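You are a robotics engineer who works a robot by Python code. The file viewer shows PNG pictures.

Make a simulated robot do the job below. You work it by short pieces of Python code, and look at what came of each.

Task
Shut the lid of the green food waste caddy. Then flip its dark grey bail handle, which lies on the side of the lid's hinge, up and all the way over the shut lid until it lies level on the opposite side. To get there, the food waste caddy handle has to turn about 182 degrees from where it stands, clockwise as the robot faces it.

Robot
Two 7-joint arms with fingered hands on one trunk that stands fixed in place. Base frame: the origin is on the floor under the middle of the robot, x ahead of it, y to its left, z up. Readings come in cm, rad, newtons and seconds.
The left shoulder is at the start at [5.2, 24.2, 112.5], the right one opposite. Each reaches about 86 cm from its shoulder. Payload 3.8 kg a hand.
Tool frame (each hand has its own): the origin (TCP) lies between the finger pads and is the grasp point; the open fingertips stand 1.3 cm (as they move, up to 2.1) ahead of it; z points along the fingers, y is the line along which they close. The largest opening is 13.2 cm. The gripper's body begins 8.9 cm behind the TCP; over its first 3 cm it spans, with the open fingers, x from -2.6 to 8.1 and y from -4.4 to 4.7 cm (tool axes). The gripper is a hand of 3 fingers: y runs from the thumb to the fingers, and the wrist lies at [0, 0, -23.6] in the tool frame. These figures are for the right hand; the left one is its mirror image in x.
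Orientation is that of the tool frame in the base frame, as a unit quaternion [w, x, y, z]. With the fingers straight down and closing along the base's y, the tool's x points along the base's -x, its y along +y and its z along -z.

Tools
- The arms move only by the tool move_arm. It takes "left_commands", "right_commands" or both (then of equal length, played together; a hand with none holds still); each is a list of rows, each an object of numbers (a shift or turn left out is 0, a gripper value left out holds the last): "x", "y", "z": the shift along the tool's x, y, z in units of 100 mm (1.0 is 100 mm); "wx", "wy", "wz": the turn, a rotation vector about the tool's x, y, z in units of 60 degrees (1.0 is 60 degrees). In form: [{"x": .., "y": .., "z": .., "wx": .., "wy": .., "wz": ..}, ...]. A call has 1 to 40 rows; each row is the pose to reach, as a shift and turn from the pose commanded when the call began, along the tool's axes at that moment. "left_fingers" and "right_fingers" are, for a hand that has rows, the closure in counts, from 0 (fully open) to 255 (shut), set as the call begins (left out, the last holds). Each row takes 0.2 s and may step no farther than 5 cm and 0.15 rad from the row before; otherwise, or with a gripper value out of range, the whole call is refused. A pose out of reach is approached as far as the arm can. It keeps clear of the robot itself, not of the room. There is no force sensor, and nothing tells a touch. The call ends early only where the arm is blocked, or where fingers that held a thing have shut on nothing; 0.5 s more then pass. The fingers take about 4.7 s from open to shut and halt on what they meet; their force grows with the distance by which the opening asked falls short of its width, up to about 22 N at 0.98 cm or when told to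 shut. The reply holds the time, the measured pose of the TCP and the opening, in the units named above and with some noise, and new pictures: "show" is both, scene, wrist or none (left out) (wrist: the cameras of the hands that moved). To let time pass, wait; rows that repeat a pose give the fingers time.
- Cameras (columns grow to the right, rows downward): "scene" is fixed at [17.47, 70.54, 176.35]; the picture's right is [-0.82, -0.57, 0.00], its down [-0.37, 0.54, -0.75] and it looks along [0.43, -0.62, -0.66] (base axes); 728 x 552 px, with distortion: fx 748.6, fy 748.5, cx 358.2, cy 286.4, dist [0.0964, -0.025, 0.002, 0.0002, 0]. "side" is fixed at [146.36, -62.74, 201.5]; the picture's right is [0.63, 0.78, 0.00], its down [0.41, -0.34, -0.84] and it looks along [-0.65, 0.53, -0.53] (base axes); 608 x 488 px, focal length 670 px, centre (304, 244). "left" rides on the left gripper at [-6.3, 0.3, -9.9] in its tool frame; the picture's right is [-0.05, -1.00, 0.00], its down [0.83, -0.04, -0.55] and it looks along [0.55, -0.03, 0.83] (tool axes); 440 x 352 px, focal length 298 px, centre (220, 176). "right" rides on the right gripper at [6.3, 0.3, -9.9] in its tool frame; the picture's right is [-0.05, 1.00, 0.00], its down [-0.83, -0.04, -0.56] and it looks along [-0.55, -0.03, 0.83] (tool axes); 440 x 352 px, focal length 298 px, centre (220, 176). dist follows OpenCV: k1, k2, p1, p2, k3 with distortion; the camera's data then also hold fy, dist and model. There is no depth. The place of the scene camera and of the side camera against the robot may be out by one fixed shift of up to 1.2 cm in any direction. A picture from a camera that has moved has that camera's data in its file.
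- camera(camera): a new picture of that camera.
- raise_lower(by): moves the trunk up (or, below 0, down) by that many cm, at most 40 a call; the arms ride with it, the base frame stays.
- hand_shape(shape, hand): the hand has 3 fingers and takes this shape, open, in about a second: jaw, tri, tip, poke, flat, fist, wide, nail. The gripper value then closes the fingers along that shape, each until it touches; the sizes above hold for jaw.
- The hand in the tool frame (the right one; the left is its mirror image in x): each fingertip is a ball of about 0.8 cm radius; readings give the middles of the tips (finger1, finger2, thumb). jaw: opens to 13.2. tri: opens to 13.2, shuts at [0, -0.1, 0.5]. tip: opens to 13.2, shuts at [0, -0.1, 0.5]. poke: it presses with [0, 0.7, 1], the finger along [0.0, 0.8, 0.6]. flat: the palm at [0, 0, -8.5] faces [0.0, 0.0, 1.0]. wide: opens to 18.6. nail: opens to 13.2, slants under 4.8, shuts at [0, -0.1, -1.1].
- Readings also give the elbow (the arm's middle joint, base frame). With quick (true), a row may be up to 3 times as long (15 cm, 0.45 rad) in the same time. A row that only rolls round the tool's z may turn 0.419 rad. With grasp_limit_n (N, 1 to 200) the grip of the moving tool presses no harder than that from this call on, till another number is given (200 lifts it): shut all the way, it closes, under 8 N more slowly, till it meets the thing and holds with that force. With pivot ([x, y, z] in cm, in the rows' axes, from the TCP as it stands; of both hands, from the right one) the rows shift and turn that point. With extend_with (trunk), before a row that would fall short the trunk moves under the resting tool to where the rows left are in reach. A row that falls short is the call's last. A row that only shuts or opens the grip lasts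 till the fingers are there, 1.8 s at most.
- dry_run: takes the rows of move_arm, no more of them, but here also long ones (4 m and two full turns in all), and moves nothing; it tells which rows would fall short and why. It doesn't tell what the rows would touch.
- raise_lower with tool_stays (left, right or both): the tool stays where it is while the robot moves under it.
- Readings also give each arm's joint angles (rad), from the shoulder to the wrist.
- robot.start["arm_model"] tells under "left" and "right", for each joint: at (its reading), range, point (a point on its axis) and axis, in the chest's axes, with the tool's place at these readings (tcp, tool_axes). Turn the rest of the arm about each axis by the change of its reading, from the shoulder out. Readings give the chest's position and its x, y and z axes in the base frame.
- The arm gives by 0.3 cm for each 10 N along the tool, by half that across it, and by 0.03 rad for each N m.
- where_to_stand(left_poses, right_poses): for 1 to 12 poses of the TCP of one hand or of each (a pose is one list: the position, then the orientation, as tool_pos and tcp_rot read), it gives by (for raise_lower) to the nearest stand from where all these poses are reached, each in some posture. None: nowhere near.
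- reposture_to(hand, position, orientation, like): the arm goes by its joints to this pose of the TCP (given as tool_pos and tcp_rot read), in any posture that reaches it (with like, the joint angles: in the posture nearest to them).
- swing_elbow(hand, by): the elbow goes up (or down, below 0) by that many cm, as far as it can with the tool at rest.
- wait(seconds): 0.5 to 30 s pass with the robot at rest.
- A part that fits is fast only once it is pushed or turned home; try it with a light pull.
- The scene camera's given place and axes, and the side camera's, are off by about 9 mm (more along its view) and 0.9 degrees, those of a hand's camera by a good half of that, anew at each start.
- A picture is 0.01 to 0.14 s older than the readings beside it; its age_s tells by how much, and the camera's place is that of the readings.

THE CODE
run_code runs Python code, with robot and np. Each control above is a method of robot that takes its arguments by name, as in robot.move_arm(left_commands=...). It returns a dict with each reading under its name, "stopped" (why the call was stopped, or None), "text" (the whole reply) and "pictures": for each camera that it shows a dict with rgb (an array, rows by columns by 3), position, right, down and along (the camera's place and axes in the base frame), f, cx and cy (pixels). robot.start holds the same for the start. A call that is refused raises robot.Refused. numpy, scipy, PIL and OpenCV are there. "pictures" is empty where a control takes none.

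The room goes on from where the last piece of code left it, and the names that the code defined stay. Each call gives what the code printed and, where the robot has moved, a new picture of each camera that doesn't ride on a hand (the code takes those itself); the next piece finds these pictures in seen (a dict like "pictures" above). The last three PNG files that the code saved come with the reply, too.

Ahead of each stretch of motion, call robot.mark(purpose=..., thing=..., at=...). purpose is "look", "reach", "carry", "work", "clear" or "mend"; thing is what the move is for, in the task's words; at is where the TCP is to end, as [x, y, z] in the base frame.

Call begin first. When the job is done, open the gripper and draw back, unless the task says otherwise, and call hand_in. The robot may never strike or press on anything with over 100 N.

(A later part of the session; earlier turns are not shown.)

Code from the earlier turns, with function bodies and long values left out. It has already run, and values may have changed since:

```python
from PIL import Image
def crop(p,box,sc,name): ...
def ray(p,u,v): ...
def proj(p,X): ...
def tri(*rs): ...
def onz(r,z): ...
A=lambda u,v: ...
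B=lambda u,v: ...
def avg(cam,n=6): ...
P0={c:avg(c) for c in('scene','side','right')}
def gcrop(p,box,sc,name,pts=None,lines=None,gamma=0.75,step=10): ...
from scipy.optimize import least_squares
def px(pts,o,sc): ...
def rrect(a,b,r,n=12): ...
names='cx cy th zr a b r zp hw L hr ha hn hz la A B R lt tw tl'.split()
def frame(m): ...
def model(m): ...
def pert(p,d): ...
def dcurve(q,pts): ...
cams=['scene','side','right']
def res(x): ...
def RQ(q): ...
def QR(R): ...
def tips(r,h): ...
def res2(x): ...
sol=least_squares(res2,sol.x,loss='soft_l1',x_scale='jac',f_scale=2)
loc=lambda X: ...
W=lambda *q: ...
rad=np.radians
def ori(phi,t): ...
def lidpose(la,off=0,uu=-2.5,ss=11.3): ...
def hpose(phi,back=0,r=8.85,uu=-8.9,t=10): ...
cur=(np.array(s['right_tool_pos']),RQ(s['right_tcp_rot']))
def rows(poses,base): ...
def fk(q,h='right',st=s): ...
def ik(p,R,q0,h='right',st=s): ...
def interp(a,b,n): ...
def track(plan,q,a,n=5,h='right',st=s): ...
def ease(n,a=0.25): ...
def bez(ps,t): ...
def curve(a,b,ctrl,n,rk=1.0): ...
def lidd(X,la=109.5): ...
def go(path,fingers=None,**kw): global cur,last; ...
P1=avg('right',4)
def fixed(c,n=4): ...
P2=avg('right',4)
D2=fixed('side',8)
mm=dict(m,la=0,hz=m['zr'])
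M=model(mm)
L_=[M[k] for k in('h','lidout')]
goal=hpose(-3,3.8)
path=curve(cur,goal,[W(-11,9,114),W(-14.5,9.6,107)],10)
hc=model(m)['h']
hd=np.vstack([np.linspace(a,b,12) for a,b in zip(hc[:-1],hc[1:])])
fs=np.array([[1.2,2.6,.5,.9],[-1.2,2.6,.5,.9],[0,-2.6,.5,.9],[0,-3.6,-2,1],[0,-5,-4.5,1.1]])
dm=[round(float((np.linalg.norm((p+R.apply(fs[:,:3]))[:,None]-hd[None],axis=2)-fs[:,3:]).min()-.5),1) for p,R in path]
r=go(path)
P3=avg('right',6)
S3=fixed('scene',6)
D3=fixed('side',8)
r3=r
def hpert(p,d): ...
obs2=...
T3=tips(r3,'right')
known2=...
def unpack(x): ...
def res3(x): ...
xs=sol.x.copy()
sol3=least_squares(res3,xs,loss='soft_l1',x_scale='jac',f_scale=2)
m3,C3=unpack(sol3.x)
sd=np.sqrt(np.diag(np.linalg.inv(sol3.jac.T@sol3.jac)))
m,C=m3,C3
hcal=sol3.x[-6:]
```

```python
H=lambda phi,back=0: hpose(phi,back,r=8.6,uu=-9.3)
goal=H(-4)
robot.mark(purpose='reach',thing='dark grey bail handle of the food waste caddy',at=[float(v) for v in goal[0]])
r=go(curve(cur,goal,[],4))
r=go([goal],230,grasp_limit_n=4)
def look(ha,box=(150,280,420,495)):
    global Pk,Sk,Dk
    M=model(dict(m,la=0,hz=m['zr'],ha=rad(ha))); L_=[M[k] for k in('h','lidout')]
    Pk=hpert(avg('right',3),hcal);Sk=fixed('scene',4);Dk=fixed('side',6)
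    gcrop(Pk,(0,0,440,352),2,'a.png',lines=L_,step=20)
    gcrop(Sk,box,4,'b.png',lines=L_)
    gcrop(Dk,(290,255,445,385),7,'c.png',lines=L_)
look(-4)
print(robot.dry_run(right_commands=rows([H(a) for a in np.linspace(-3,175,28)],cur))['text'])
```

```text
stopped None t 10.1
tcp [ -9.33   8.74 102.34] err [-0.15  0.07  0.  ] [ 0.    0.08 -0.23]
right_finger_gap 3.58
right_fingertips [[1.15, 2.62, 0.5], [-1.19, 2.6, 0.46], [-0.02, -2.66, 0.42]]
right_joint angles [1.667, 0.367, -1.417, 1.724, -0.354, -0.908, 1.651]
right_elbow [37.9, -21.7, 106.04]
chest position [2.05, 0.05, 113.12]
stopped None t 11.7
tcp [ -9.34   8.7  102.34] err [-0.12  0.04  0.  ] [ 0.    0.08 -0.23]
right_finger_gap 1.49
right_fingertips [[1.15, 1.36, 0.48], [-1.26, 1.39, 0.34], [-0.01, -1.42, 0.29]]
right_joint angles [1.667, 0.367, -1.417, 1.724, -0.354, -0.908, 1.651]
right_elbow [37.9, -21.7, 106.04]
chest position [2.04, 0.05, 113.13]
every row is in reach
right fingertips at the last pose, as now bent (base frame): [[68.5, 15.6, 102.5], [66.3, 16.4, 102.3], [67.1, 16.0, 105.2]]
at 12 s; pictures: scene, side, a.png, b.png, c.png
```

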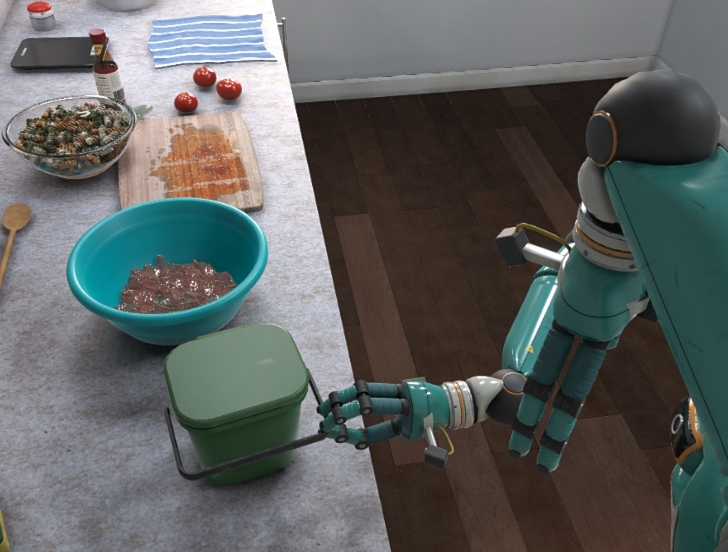

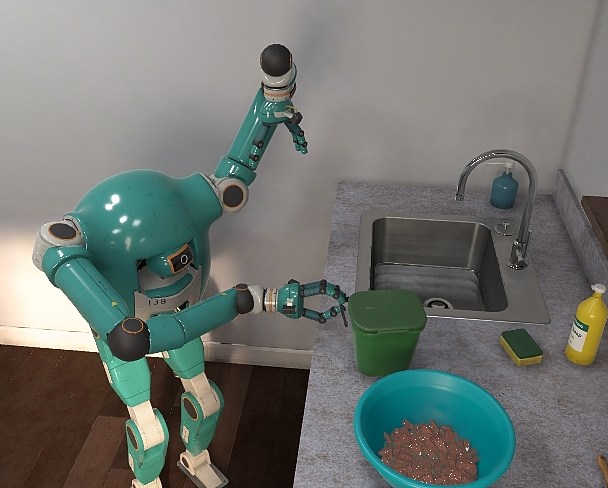

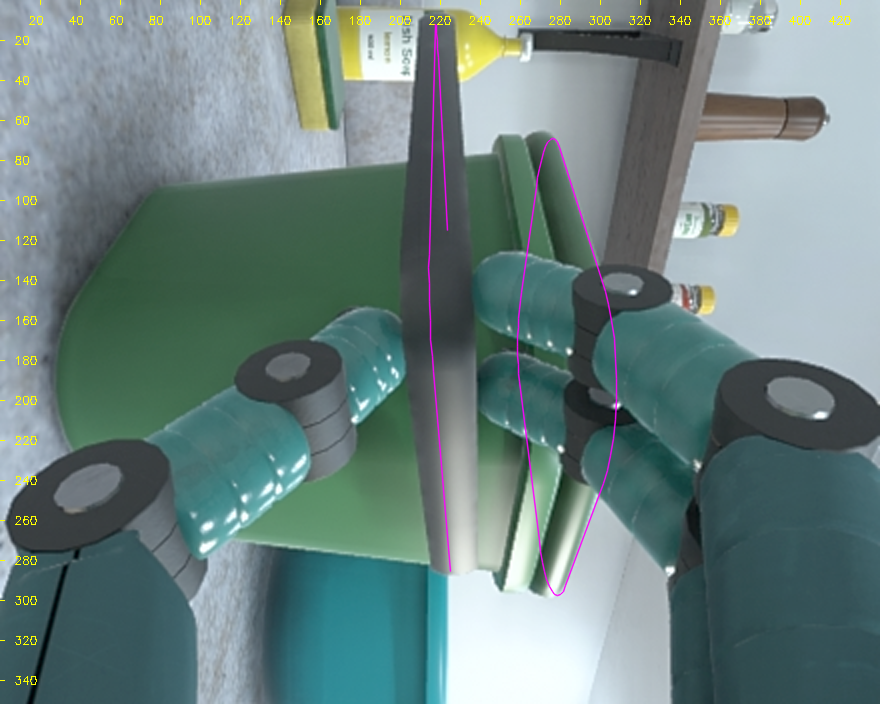

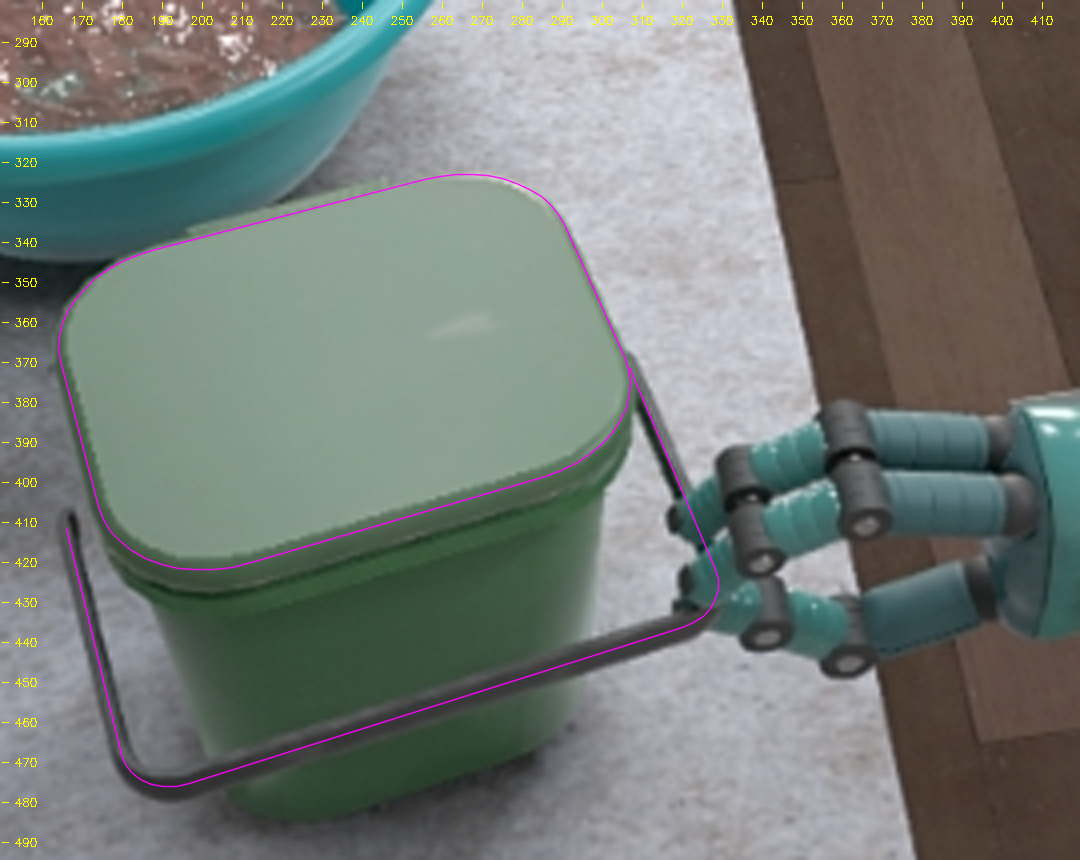

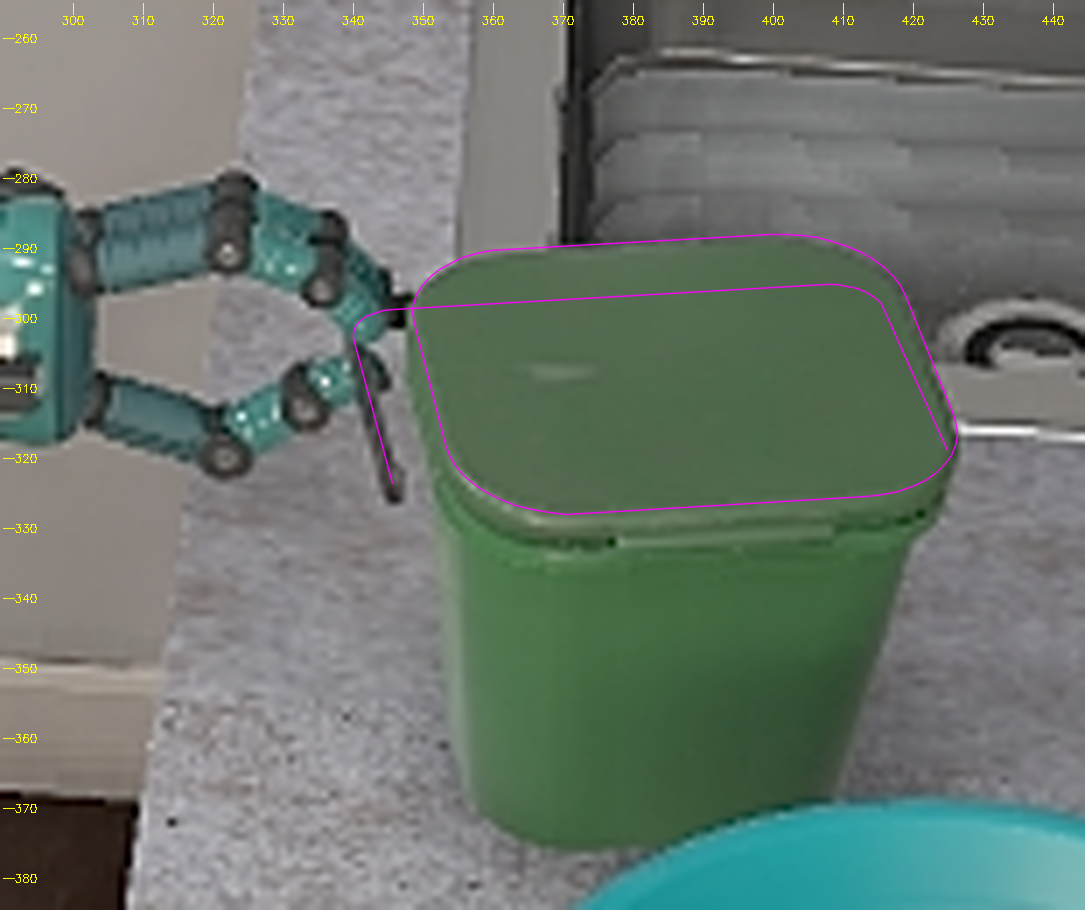

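```python
robot.mark(purpose='work',thing='dark grey bail handle of the food waste caddy',at=[float(v) for v in H(179.5)[0]])
r=go([H(-4+94*t) for t in ease(15,0.15)])
look(91)
print(robot.dry_run(right_commands=rows([H(a) for a in np.linspace(96,182,14)]+[H(182,5),H(182,10)],cur))['text'])
```

```text
stopped None t 15.2
tcp [ -9.18  -0.13 111.7 ] err [0.17 0.03 0.16] [-0.09  0.12 -0.18]
right_finger_gap 1.3
right_fingertips [[1.15, 1.36, 0.48], [-1.19, 1.41, 0.51], [0.01, -1.56, 0.42]]
right_joint angles [1.585, 0.466, -0.862, 1.599, 0.682, -0.63, 2.143]
right_elbow [38.21, -25.62, 106.35]
chest position [2.02, 0.05, 113.19]
every row is in reach
right fingertips at the last pose, as now bent (base frame): [[64.5, 6.4, 101.3], [62.3, 7.4, 101.3], [63.4, 6.8, 104.2]]
at 15 s; pictures: scene, side, a.png, b.png, c.png
```

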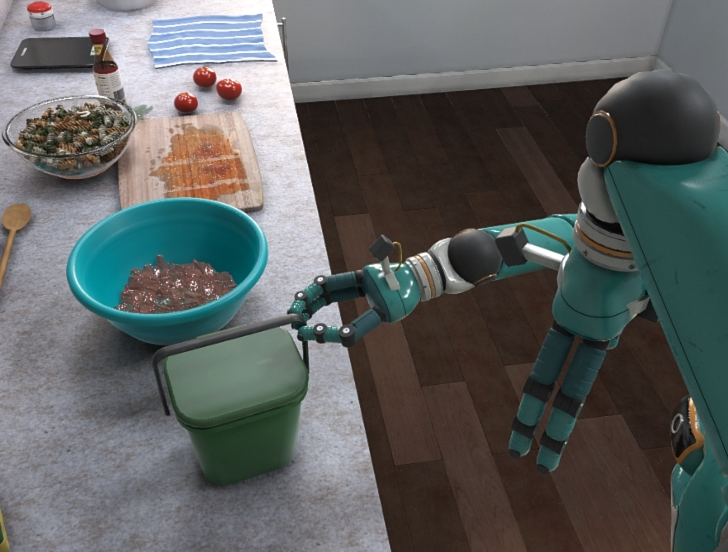

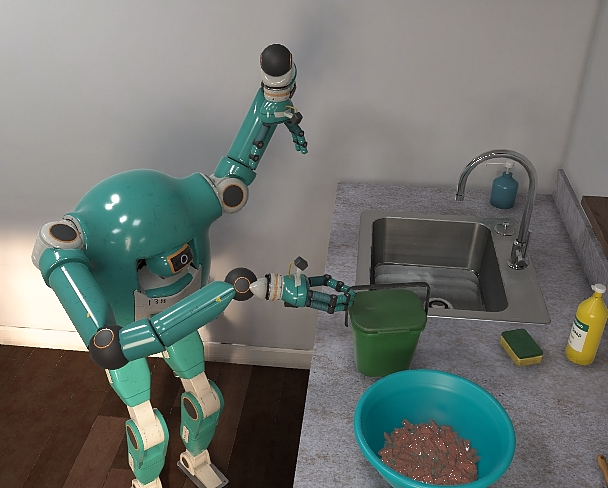

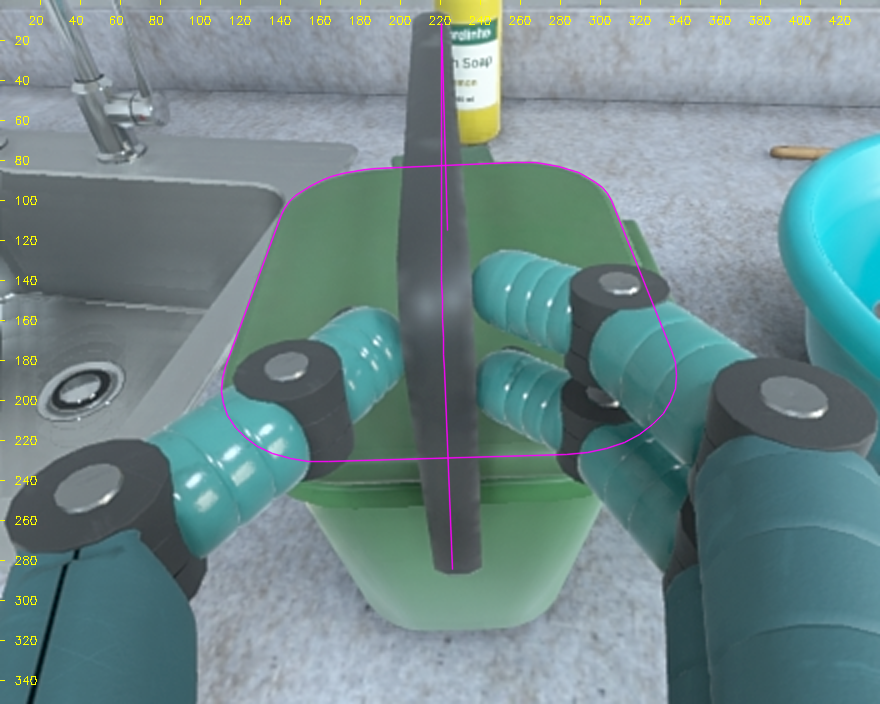

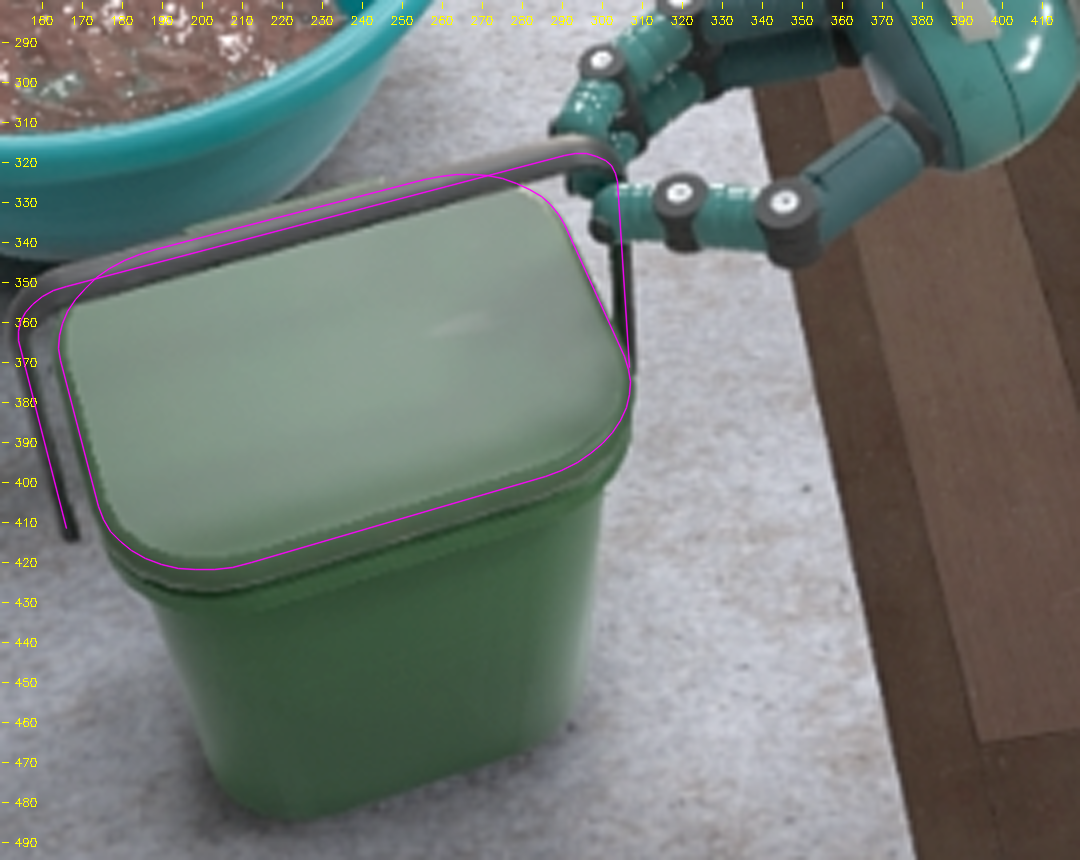

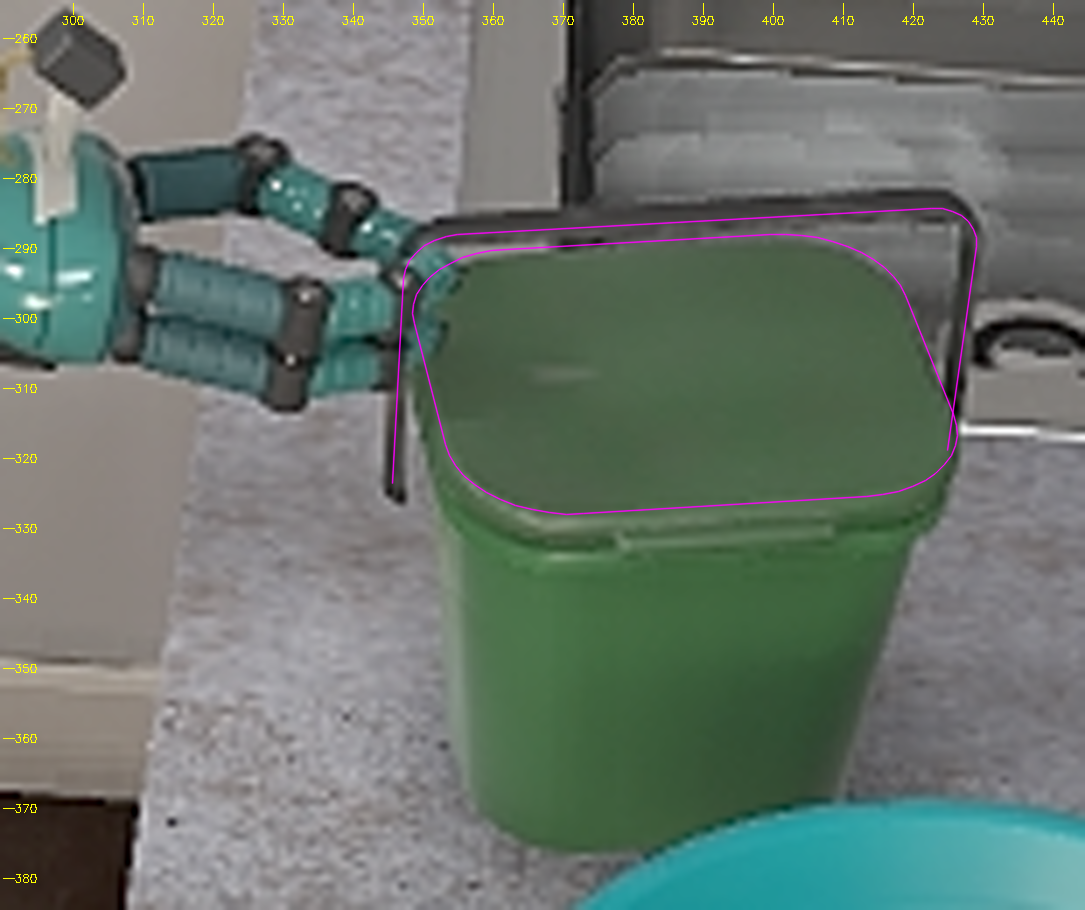

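```python
robot.mark(purpose='work',thing='dark grey bail handle of the food waste caddy',at=[float(v) for v in H(180.5)[0]])
r=go([H(90+90.5*t) for t in ease(15,0.18)])
look(180,(140,250,410,495))
```

```text
stopped None t 18.5
tcp [ -9.28  -8.59 103.11] err [-0.    0.02  0.25] [ 0.23 -0.16 -0.43]
right_finger_gap 1.23
right_fingertips [[1.15, 1.36, 0.48], [-1.19, 1.41, 0.51], [0.01, -1.56, 0.42]]
right_joint angles [1.321, 0.297, -0.536, 1.134, 1.813, -0.517, 2.119]
right_elbow [34.55, -23.92, 97.54]
chest position [2.02, 0.05, 113.17]
at 19 s; pictures: scene, side, a.png, b.png, c.png
```

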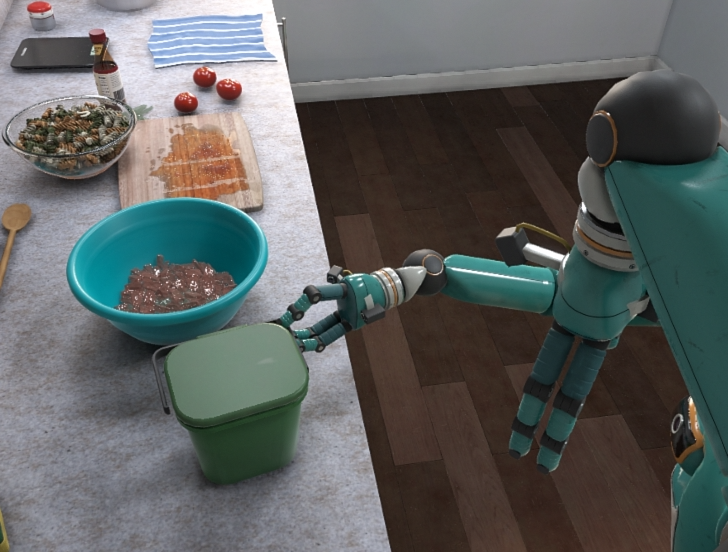

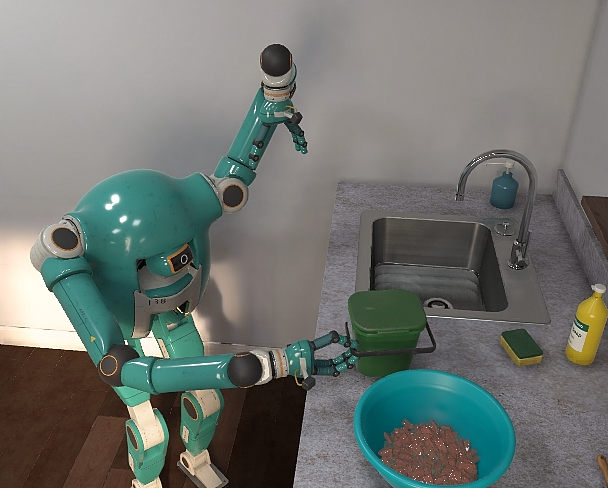

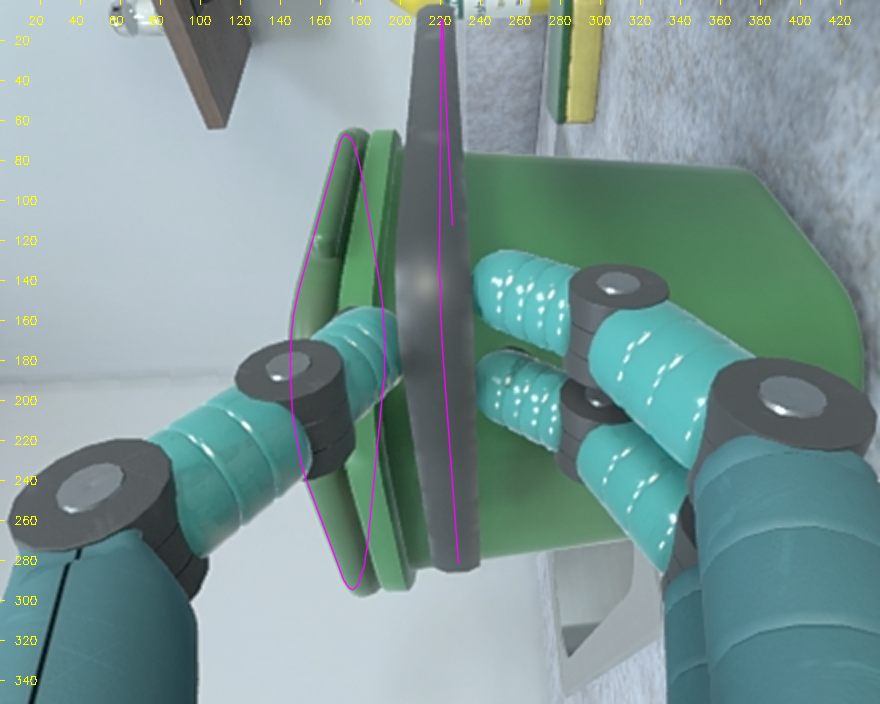

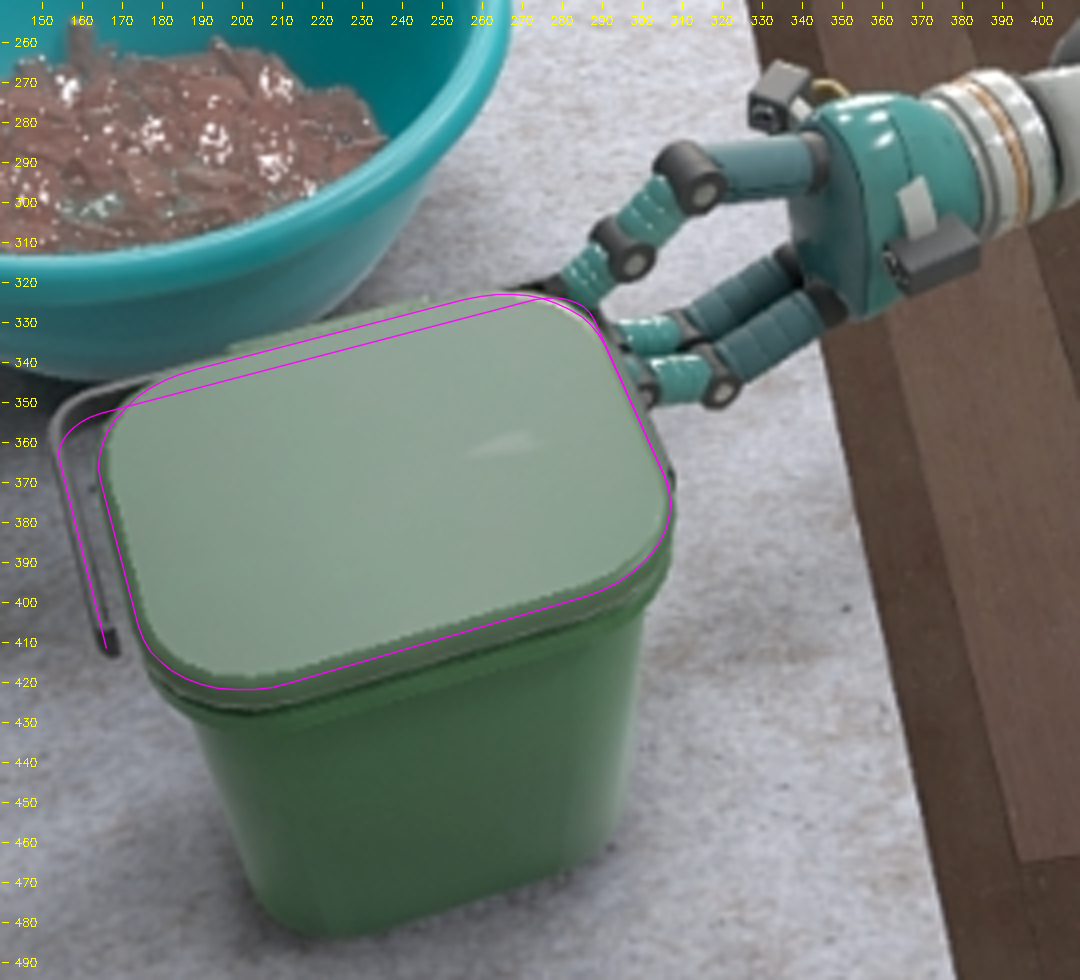

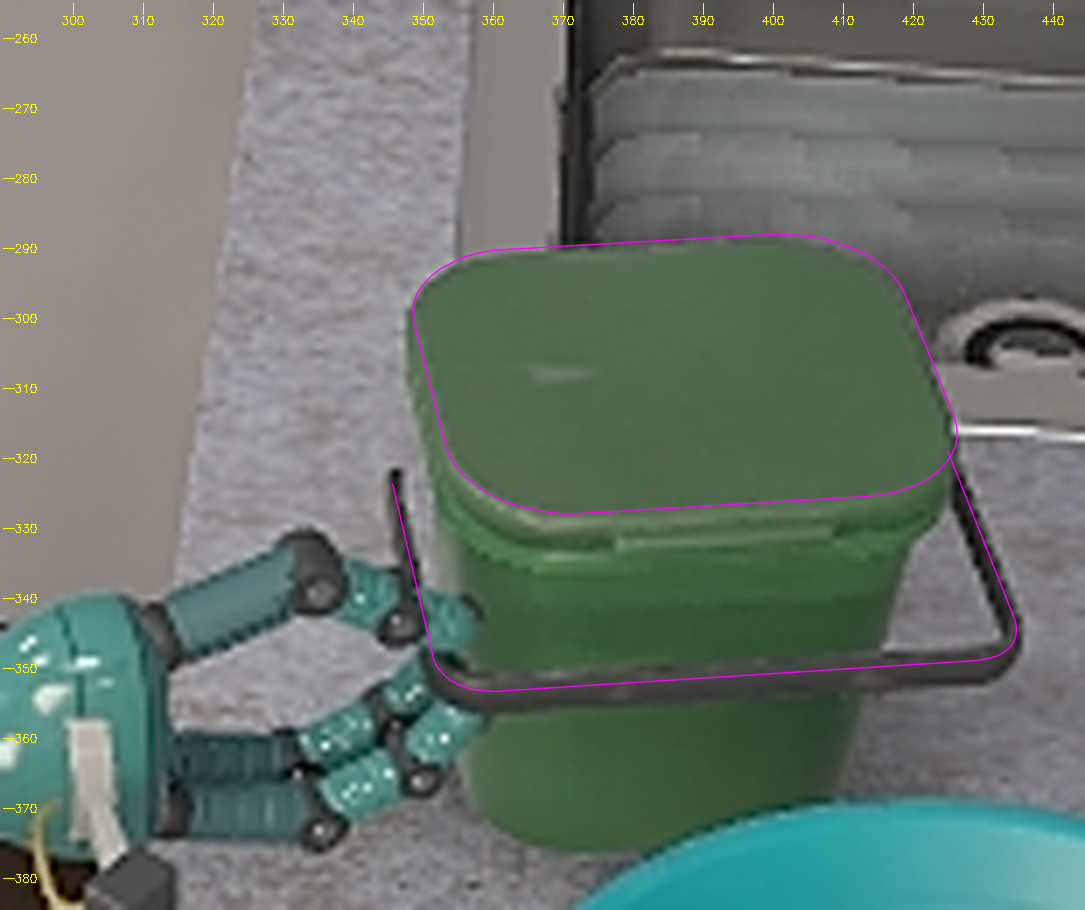

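```python
end=(H(180.5,11)[0]+np.array([0,0,3.]),cur[1])
robot.mark(purpose='clear',thing='dark grey bail handle of the food waste caddy',at=[float(v) for v in end[0]])
r=go([cur],175,grasp_limit_n=200)
look(180,(140,250,410,495))
```

```text
stopped None t 19.5
tcp [ -9.29  -8.59 103.12] err [-0.    0.01  0.26] [ 0.26 -0.16 -0.59]
right_finger_gap 4.14
right_fingertips [[1.09, 2.87, 0.53], [-1.18, 2.9, 0.42], [-0.01, -2.94, 0.4]]
right_joint angles [1.323, 0.298, -0.536, 1.134, 1.813, -0.517, 2.119]
right_elbow [34.55, -23.92, 97.54]
chest position [2.02, 0.05, 113.17]
at 20 s; pictures: scene, side, a.png, b.png, c.png
```

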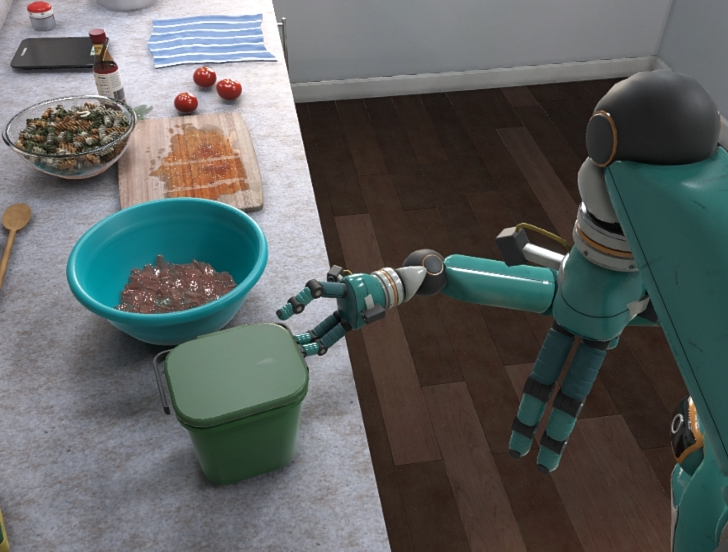

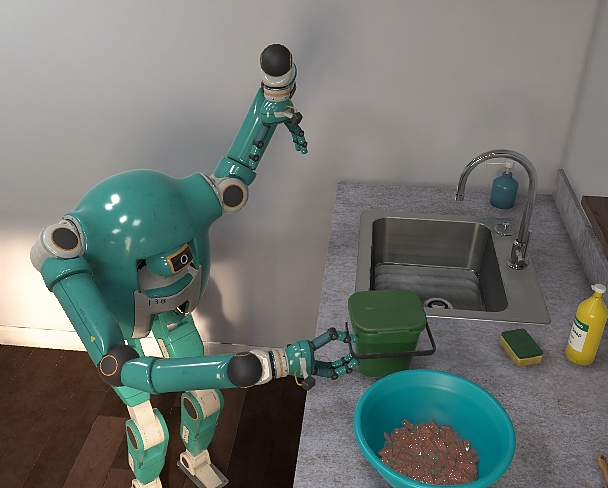

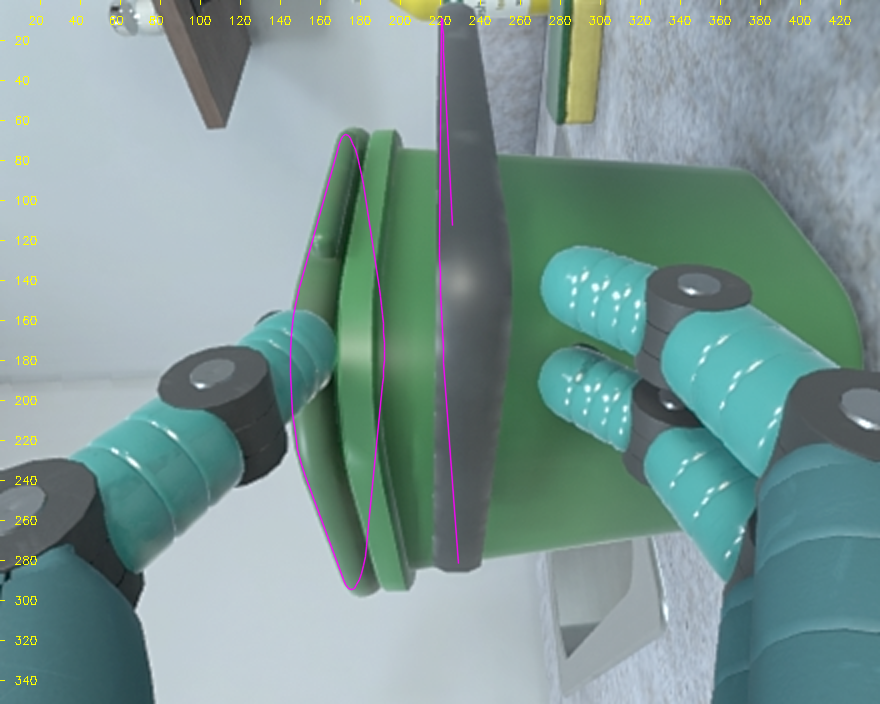

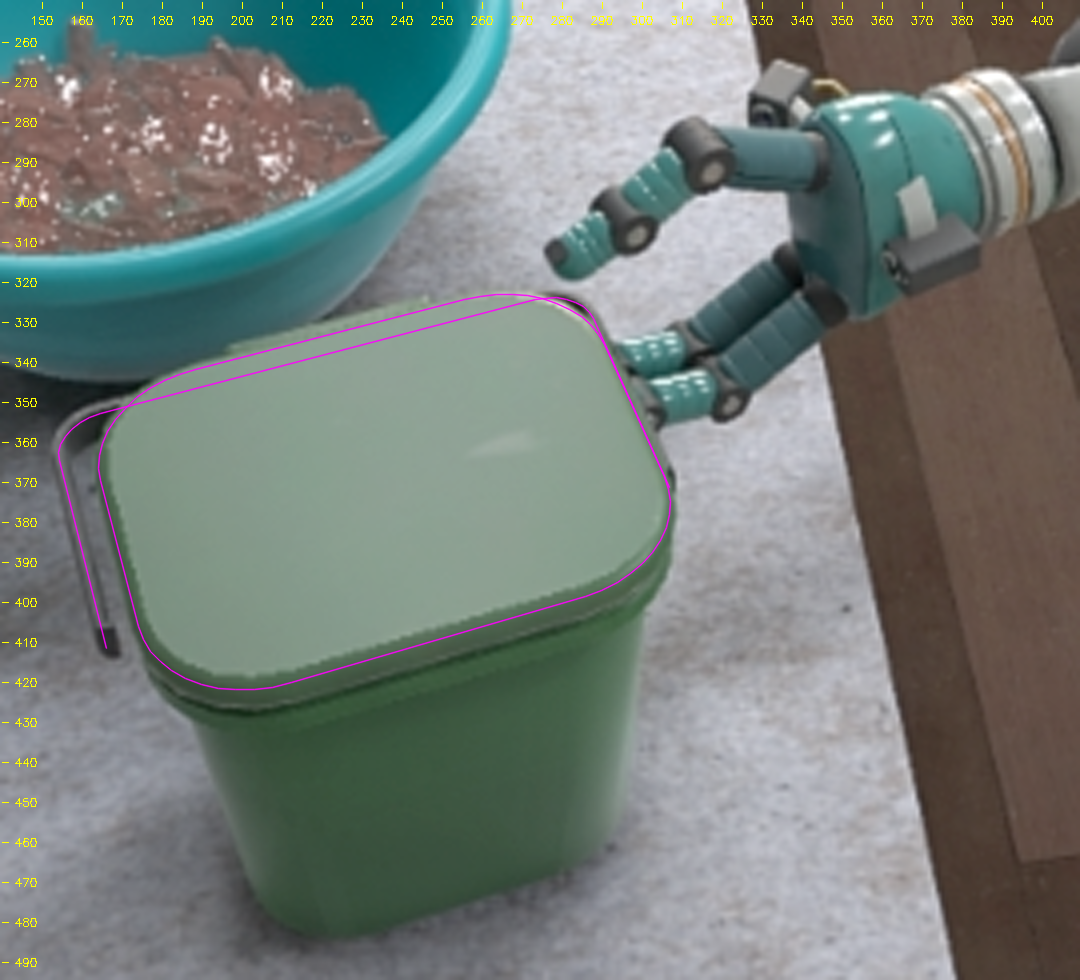

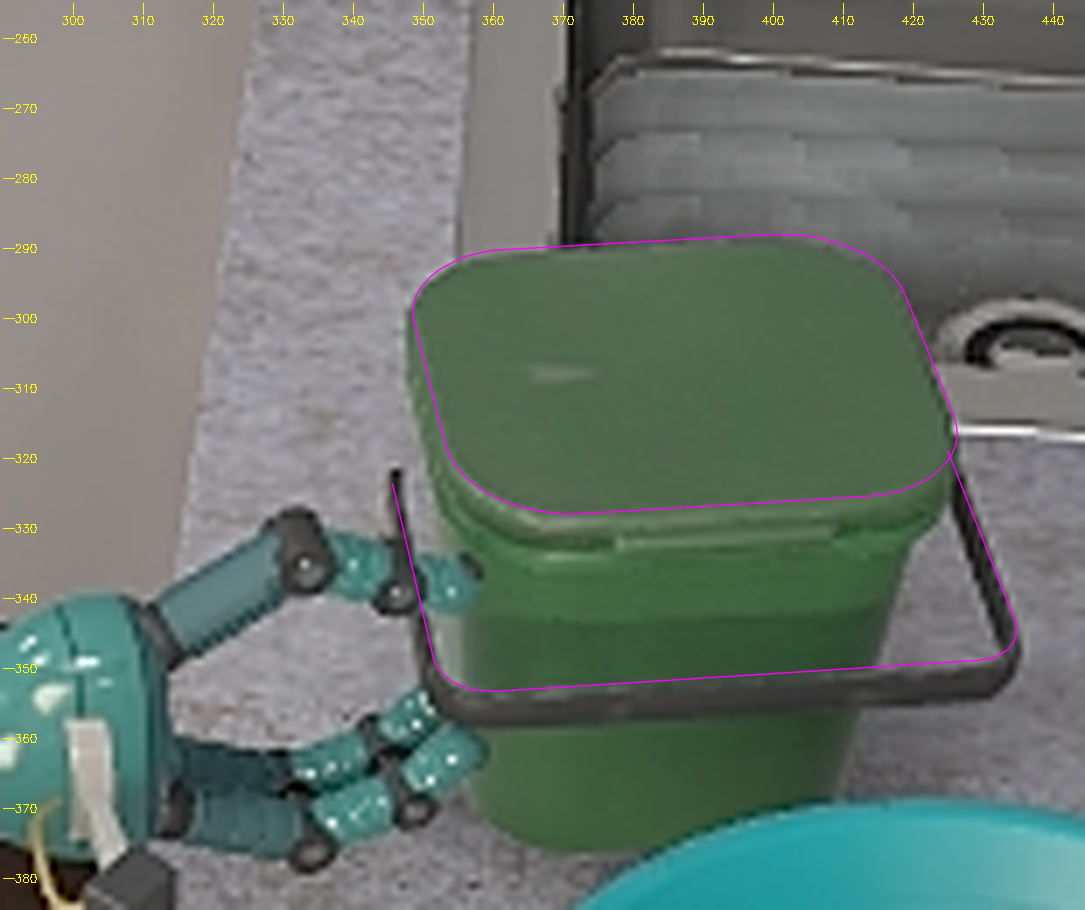

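```python
path=curve(cur,end,[H(180.5,7)[0]],10)
print(robot.dry_run(right_commands=rows(path,cur))['text'])
r=go(path,0)
look(184,(140,250,410,495))
print(robot.camera(camera='side').get('right_finger_gap'))
d=np.abs(Sk['rgb'].astype(int)-P0['scene']['rgb']).max(2); d2=np.abs(Dk['rgb'].astype(int)-P0['side']['rgb']).max(2)
im=np.zeros((552,728+608),np.uint8);im[:,:728]=np.clip(d*3,0,255);im[:488,728:]=np.clip(d2*3,0,255);Image.fromarray(im).save('b.png')
```

```text
every row is in reach
right fingertips at the last pose, as now bent (base frame): [[64.1, 5.5, 103.2], [61.9, 6.4, 103.1], [63.0, 5.9, 109.0]]
stopped None t 21.9
tcp [-20.21 -10.51 105.83] err [-0.04 -0.06 -0.02] [ 0.1  -0.06 -0.21]
right_finger_gap 13.21
right_fingertips [[1.19, 7.44, 0.51], [-1.18, 7.4, 0.52], [-0.05, -7.45, 0.5]]
right_joint angles [1.175, 0.618, -0.538, 1.55, 1.787, -0.506, 2.382]
right_elbow [31.54, -34.93, 96.95]
chest position [2.03, 0.05, 113.15]
None
at 22 s; pictures: scene, side, a.png, c.png, b.png
```

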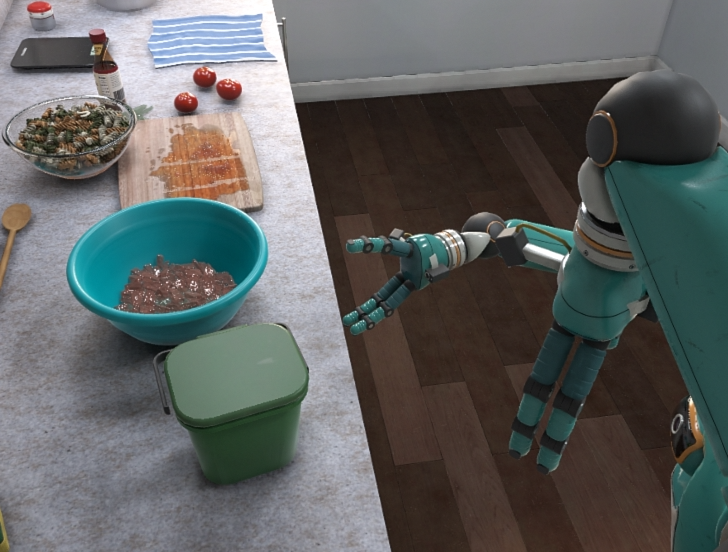

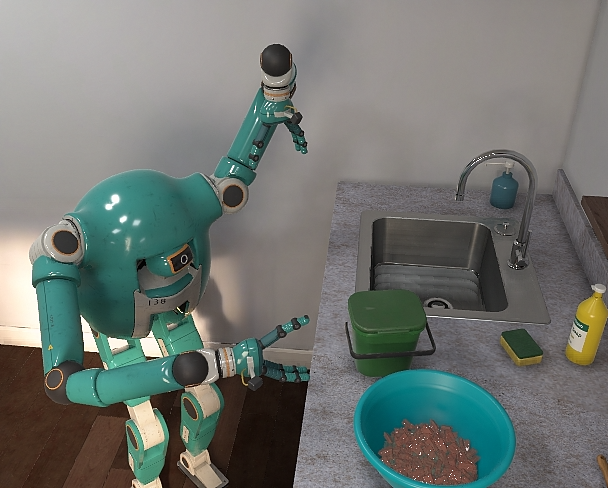

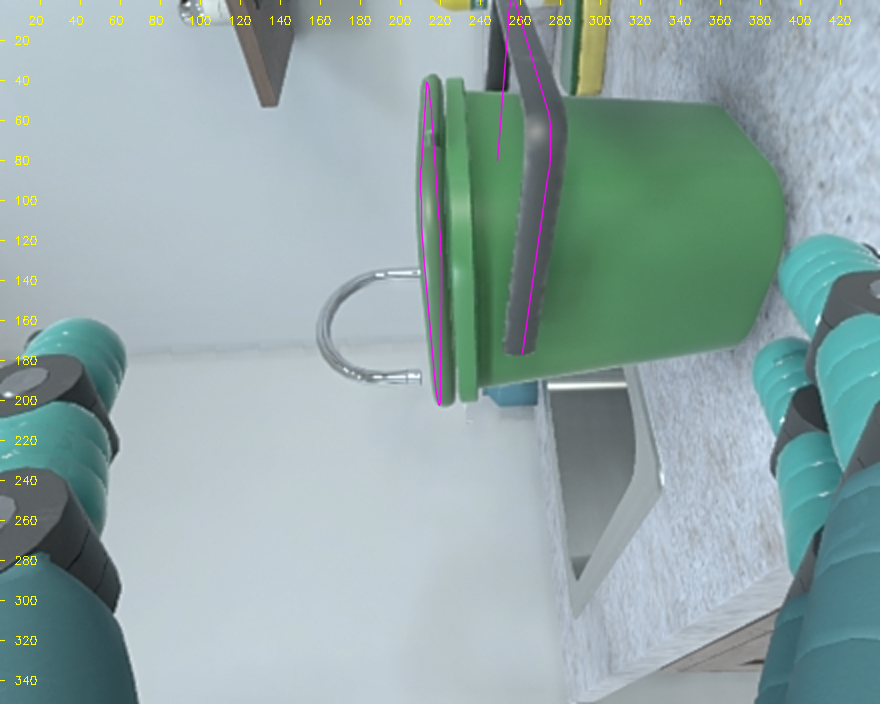

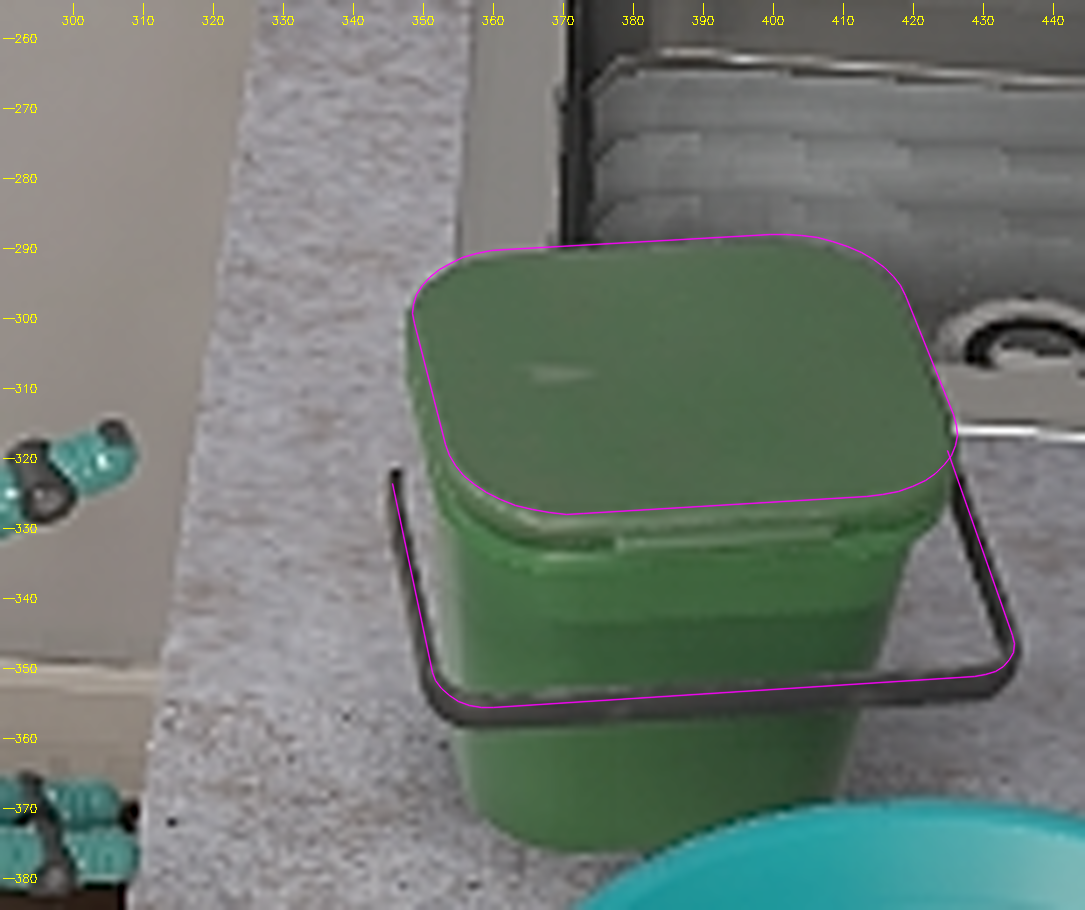

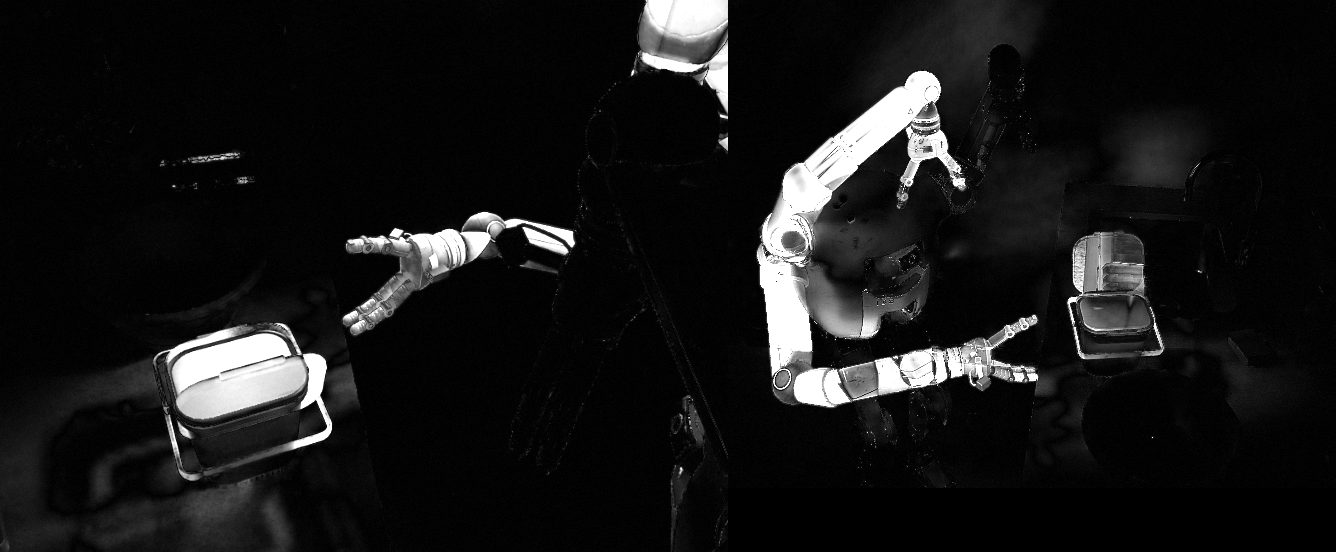

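Request:
hand_in()

```text
Handed in.
```

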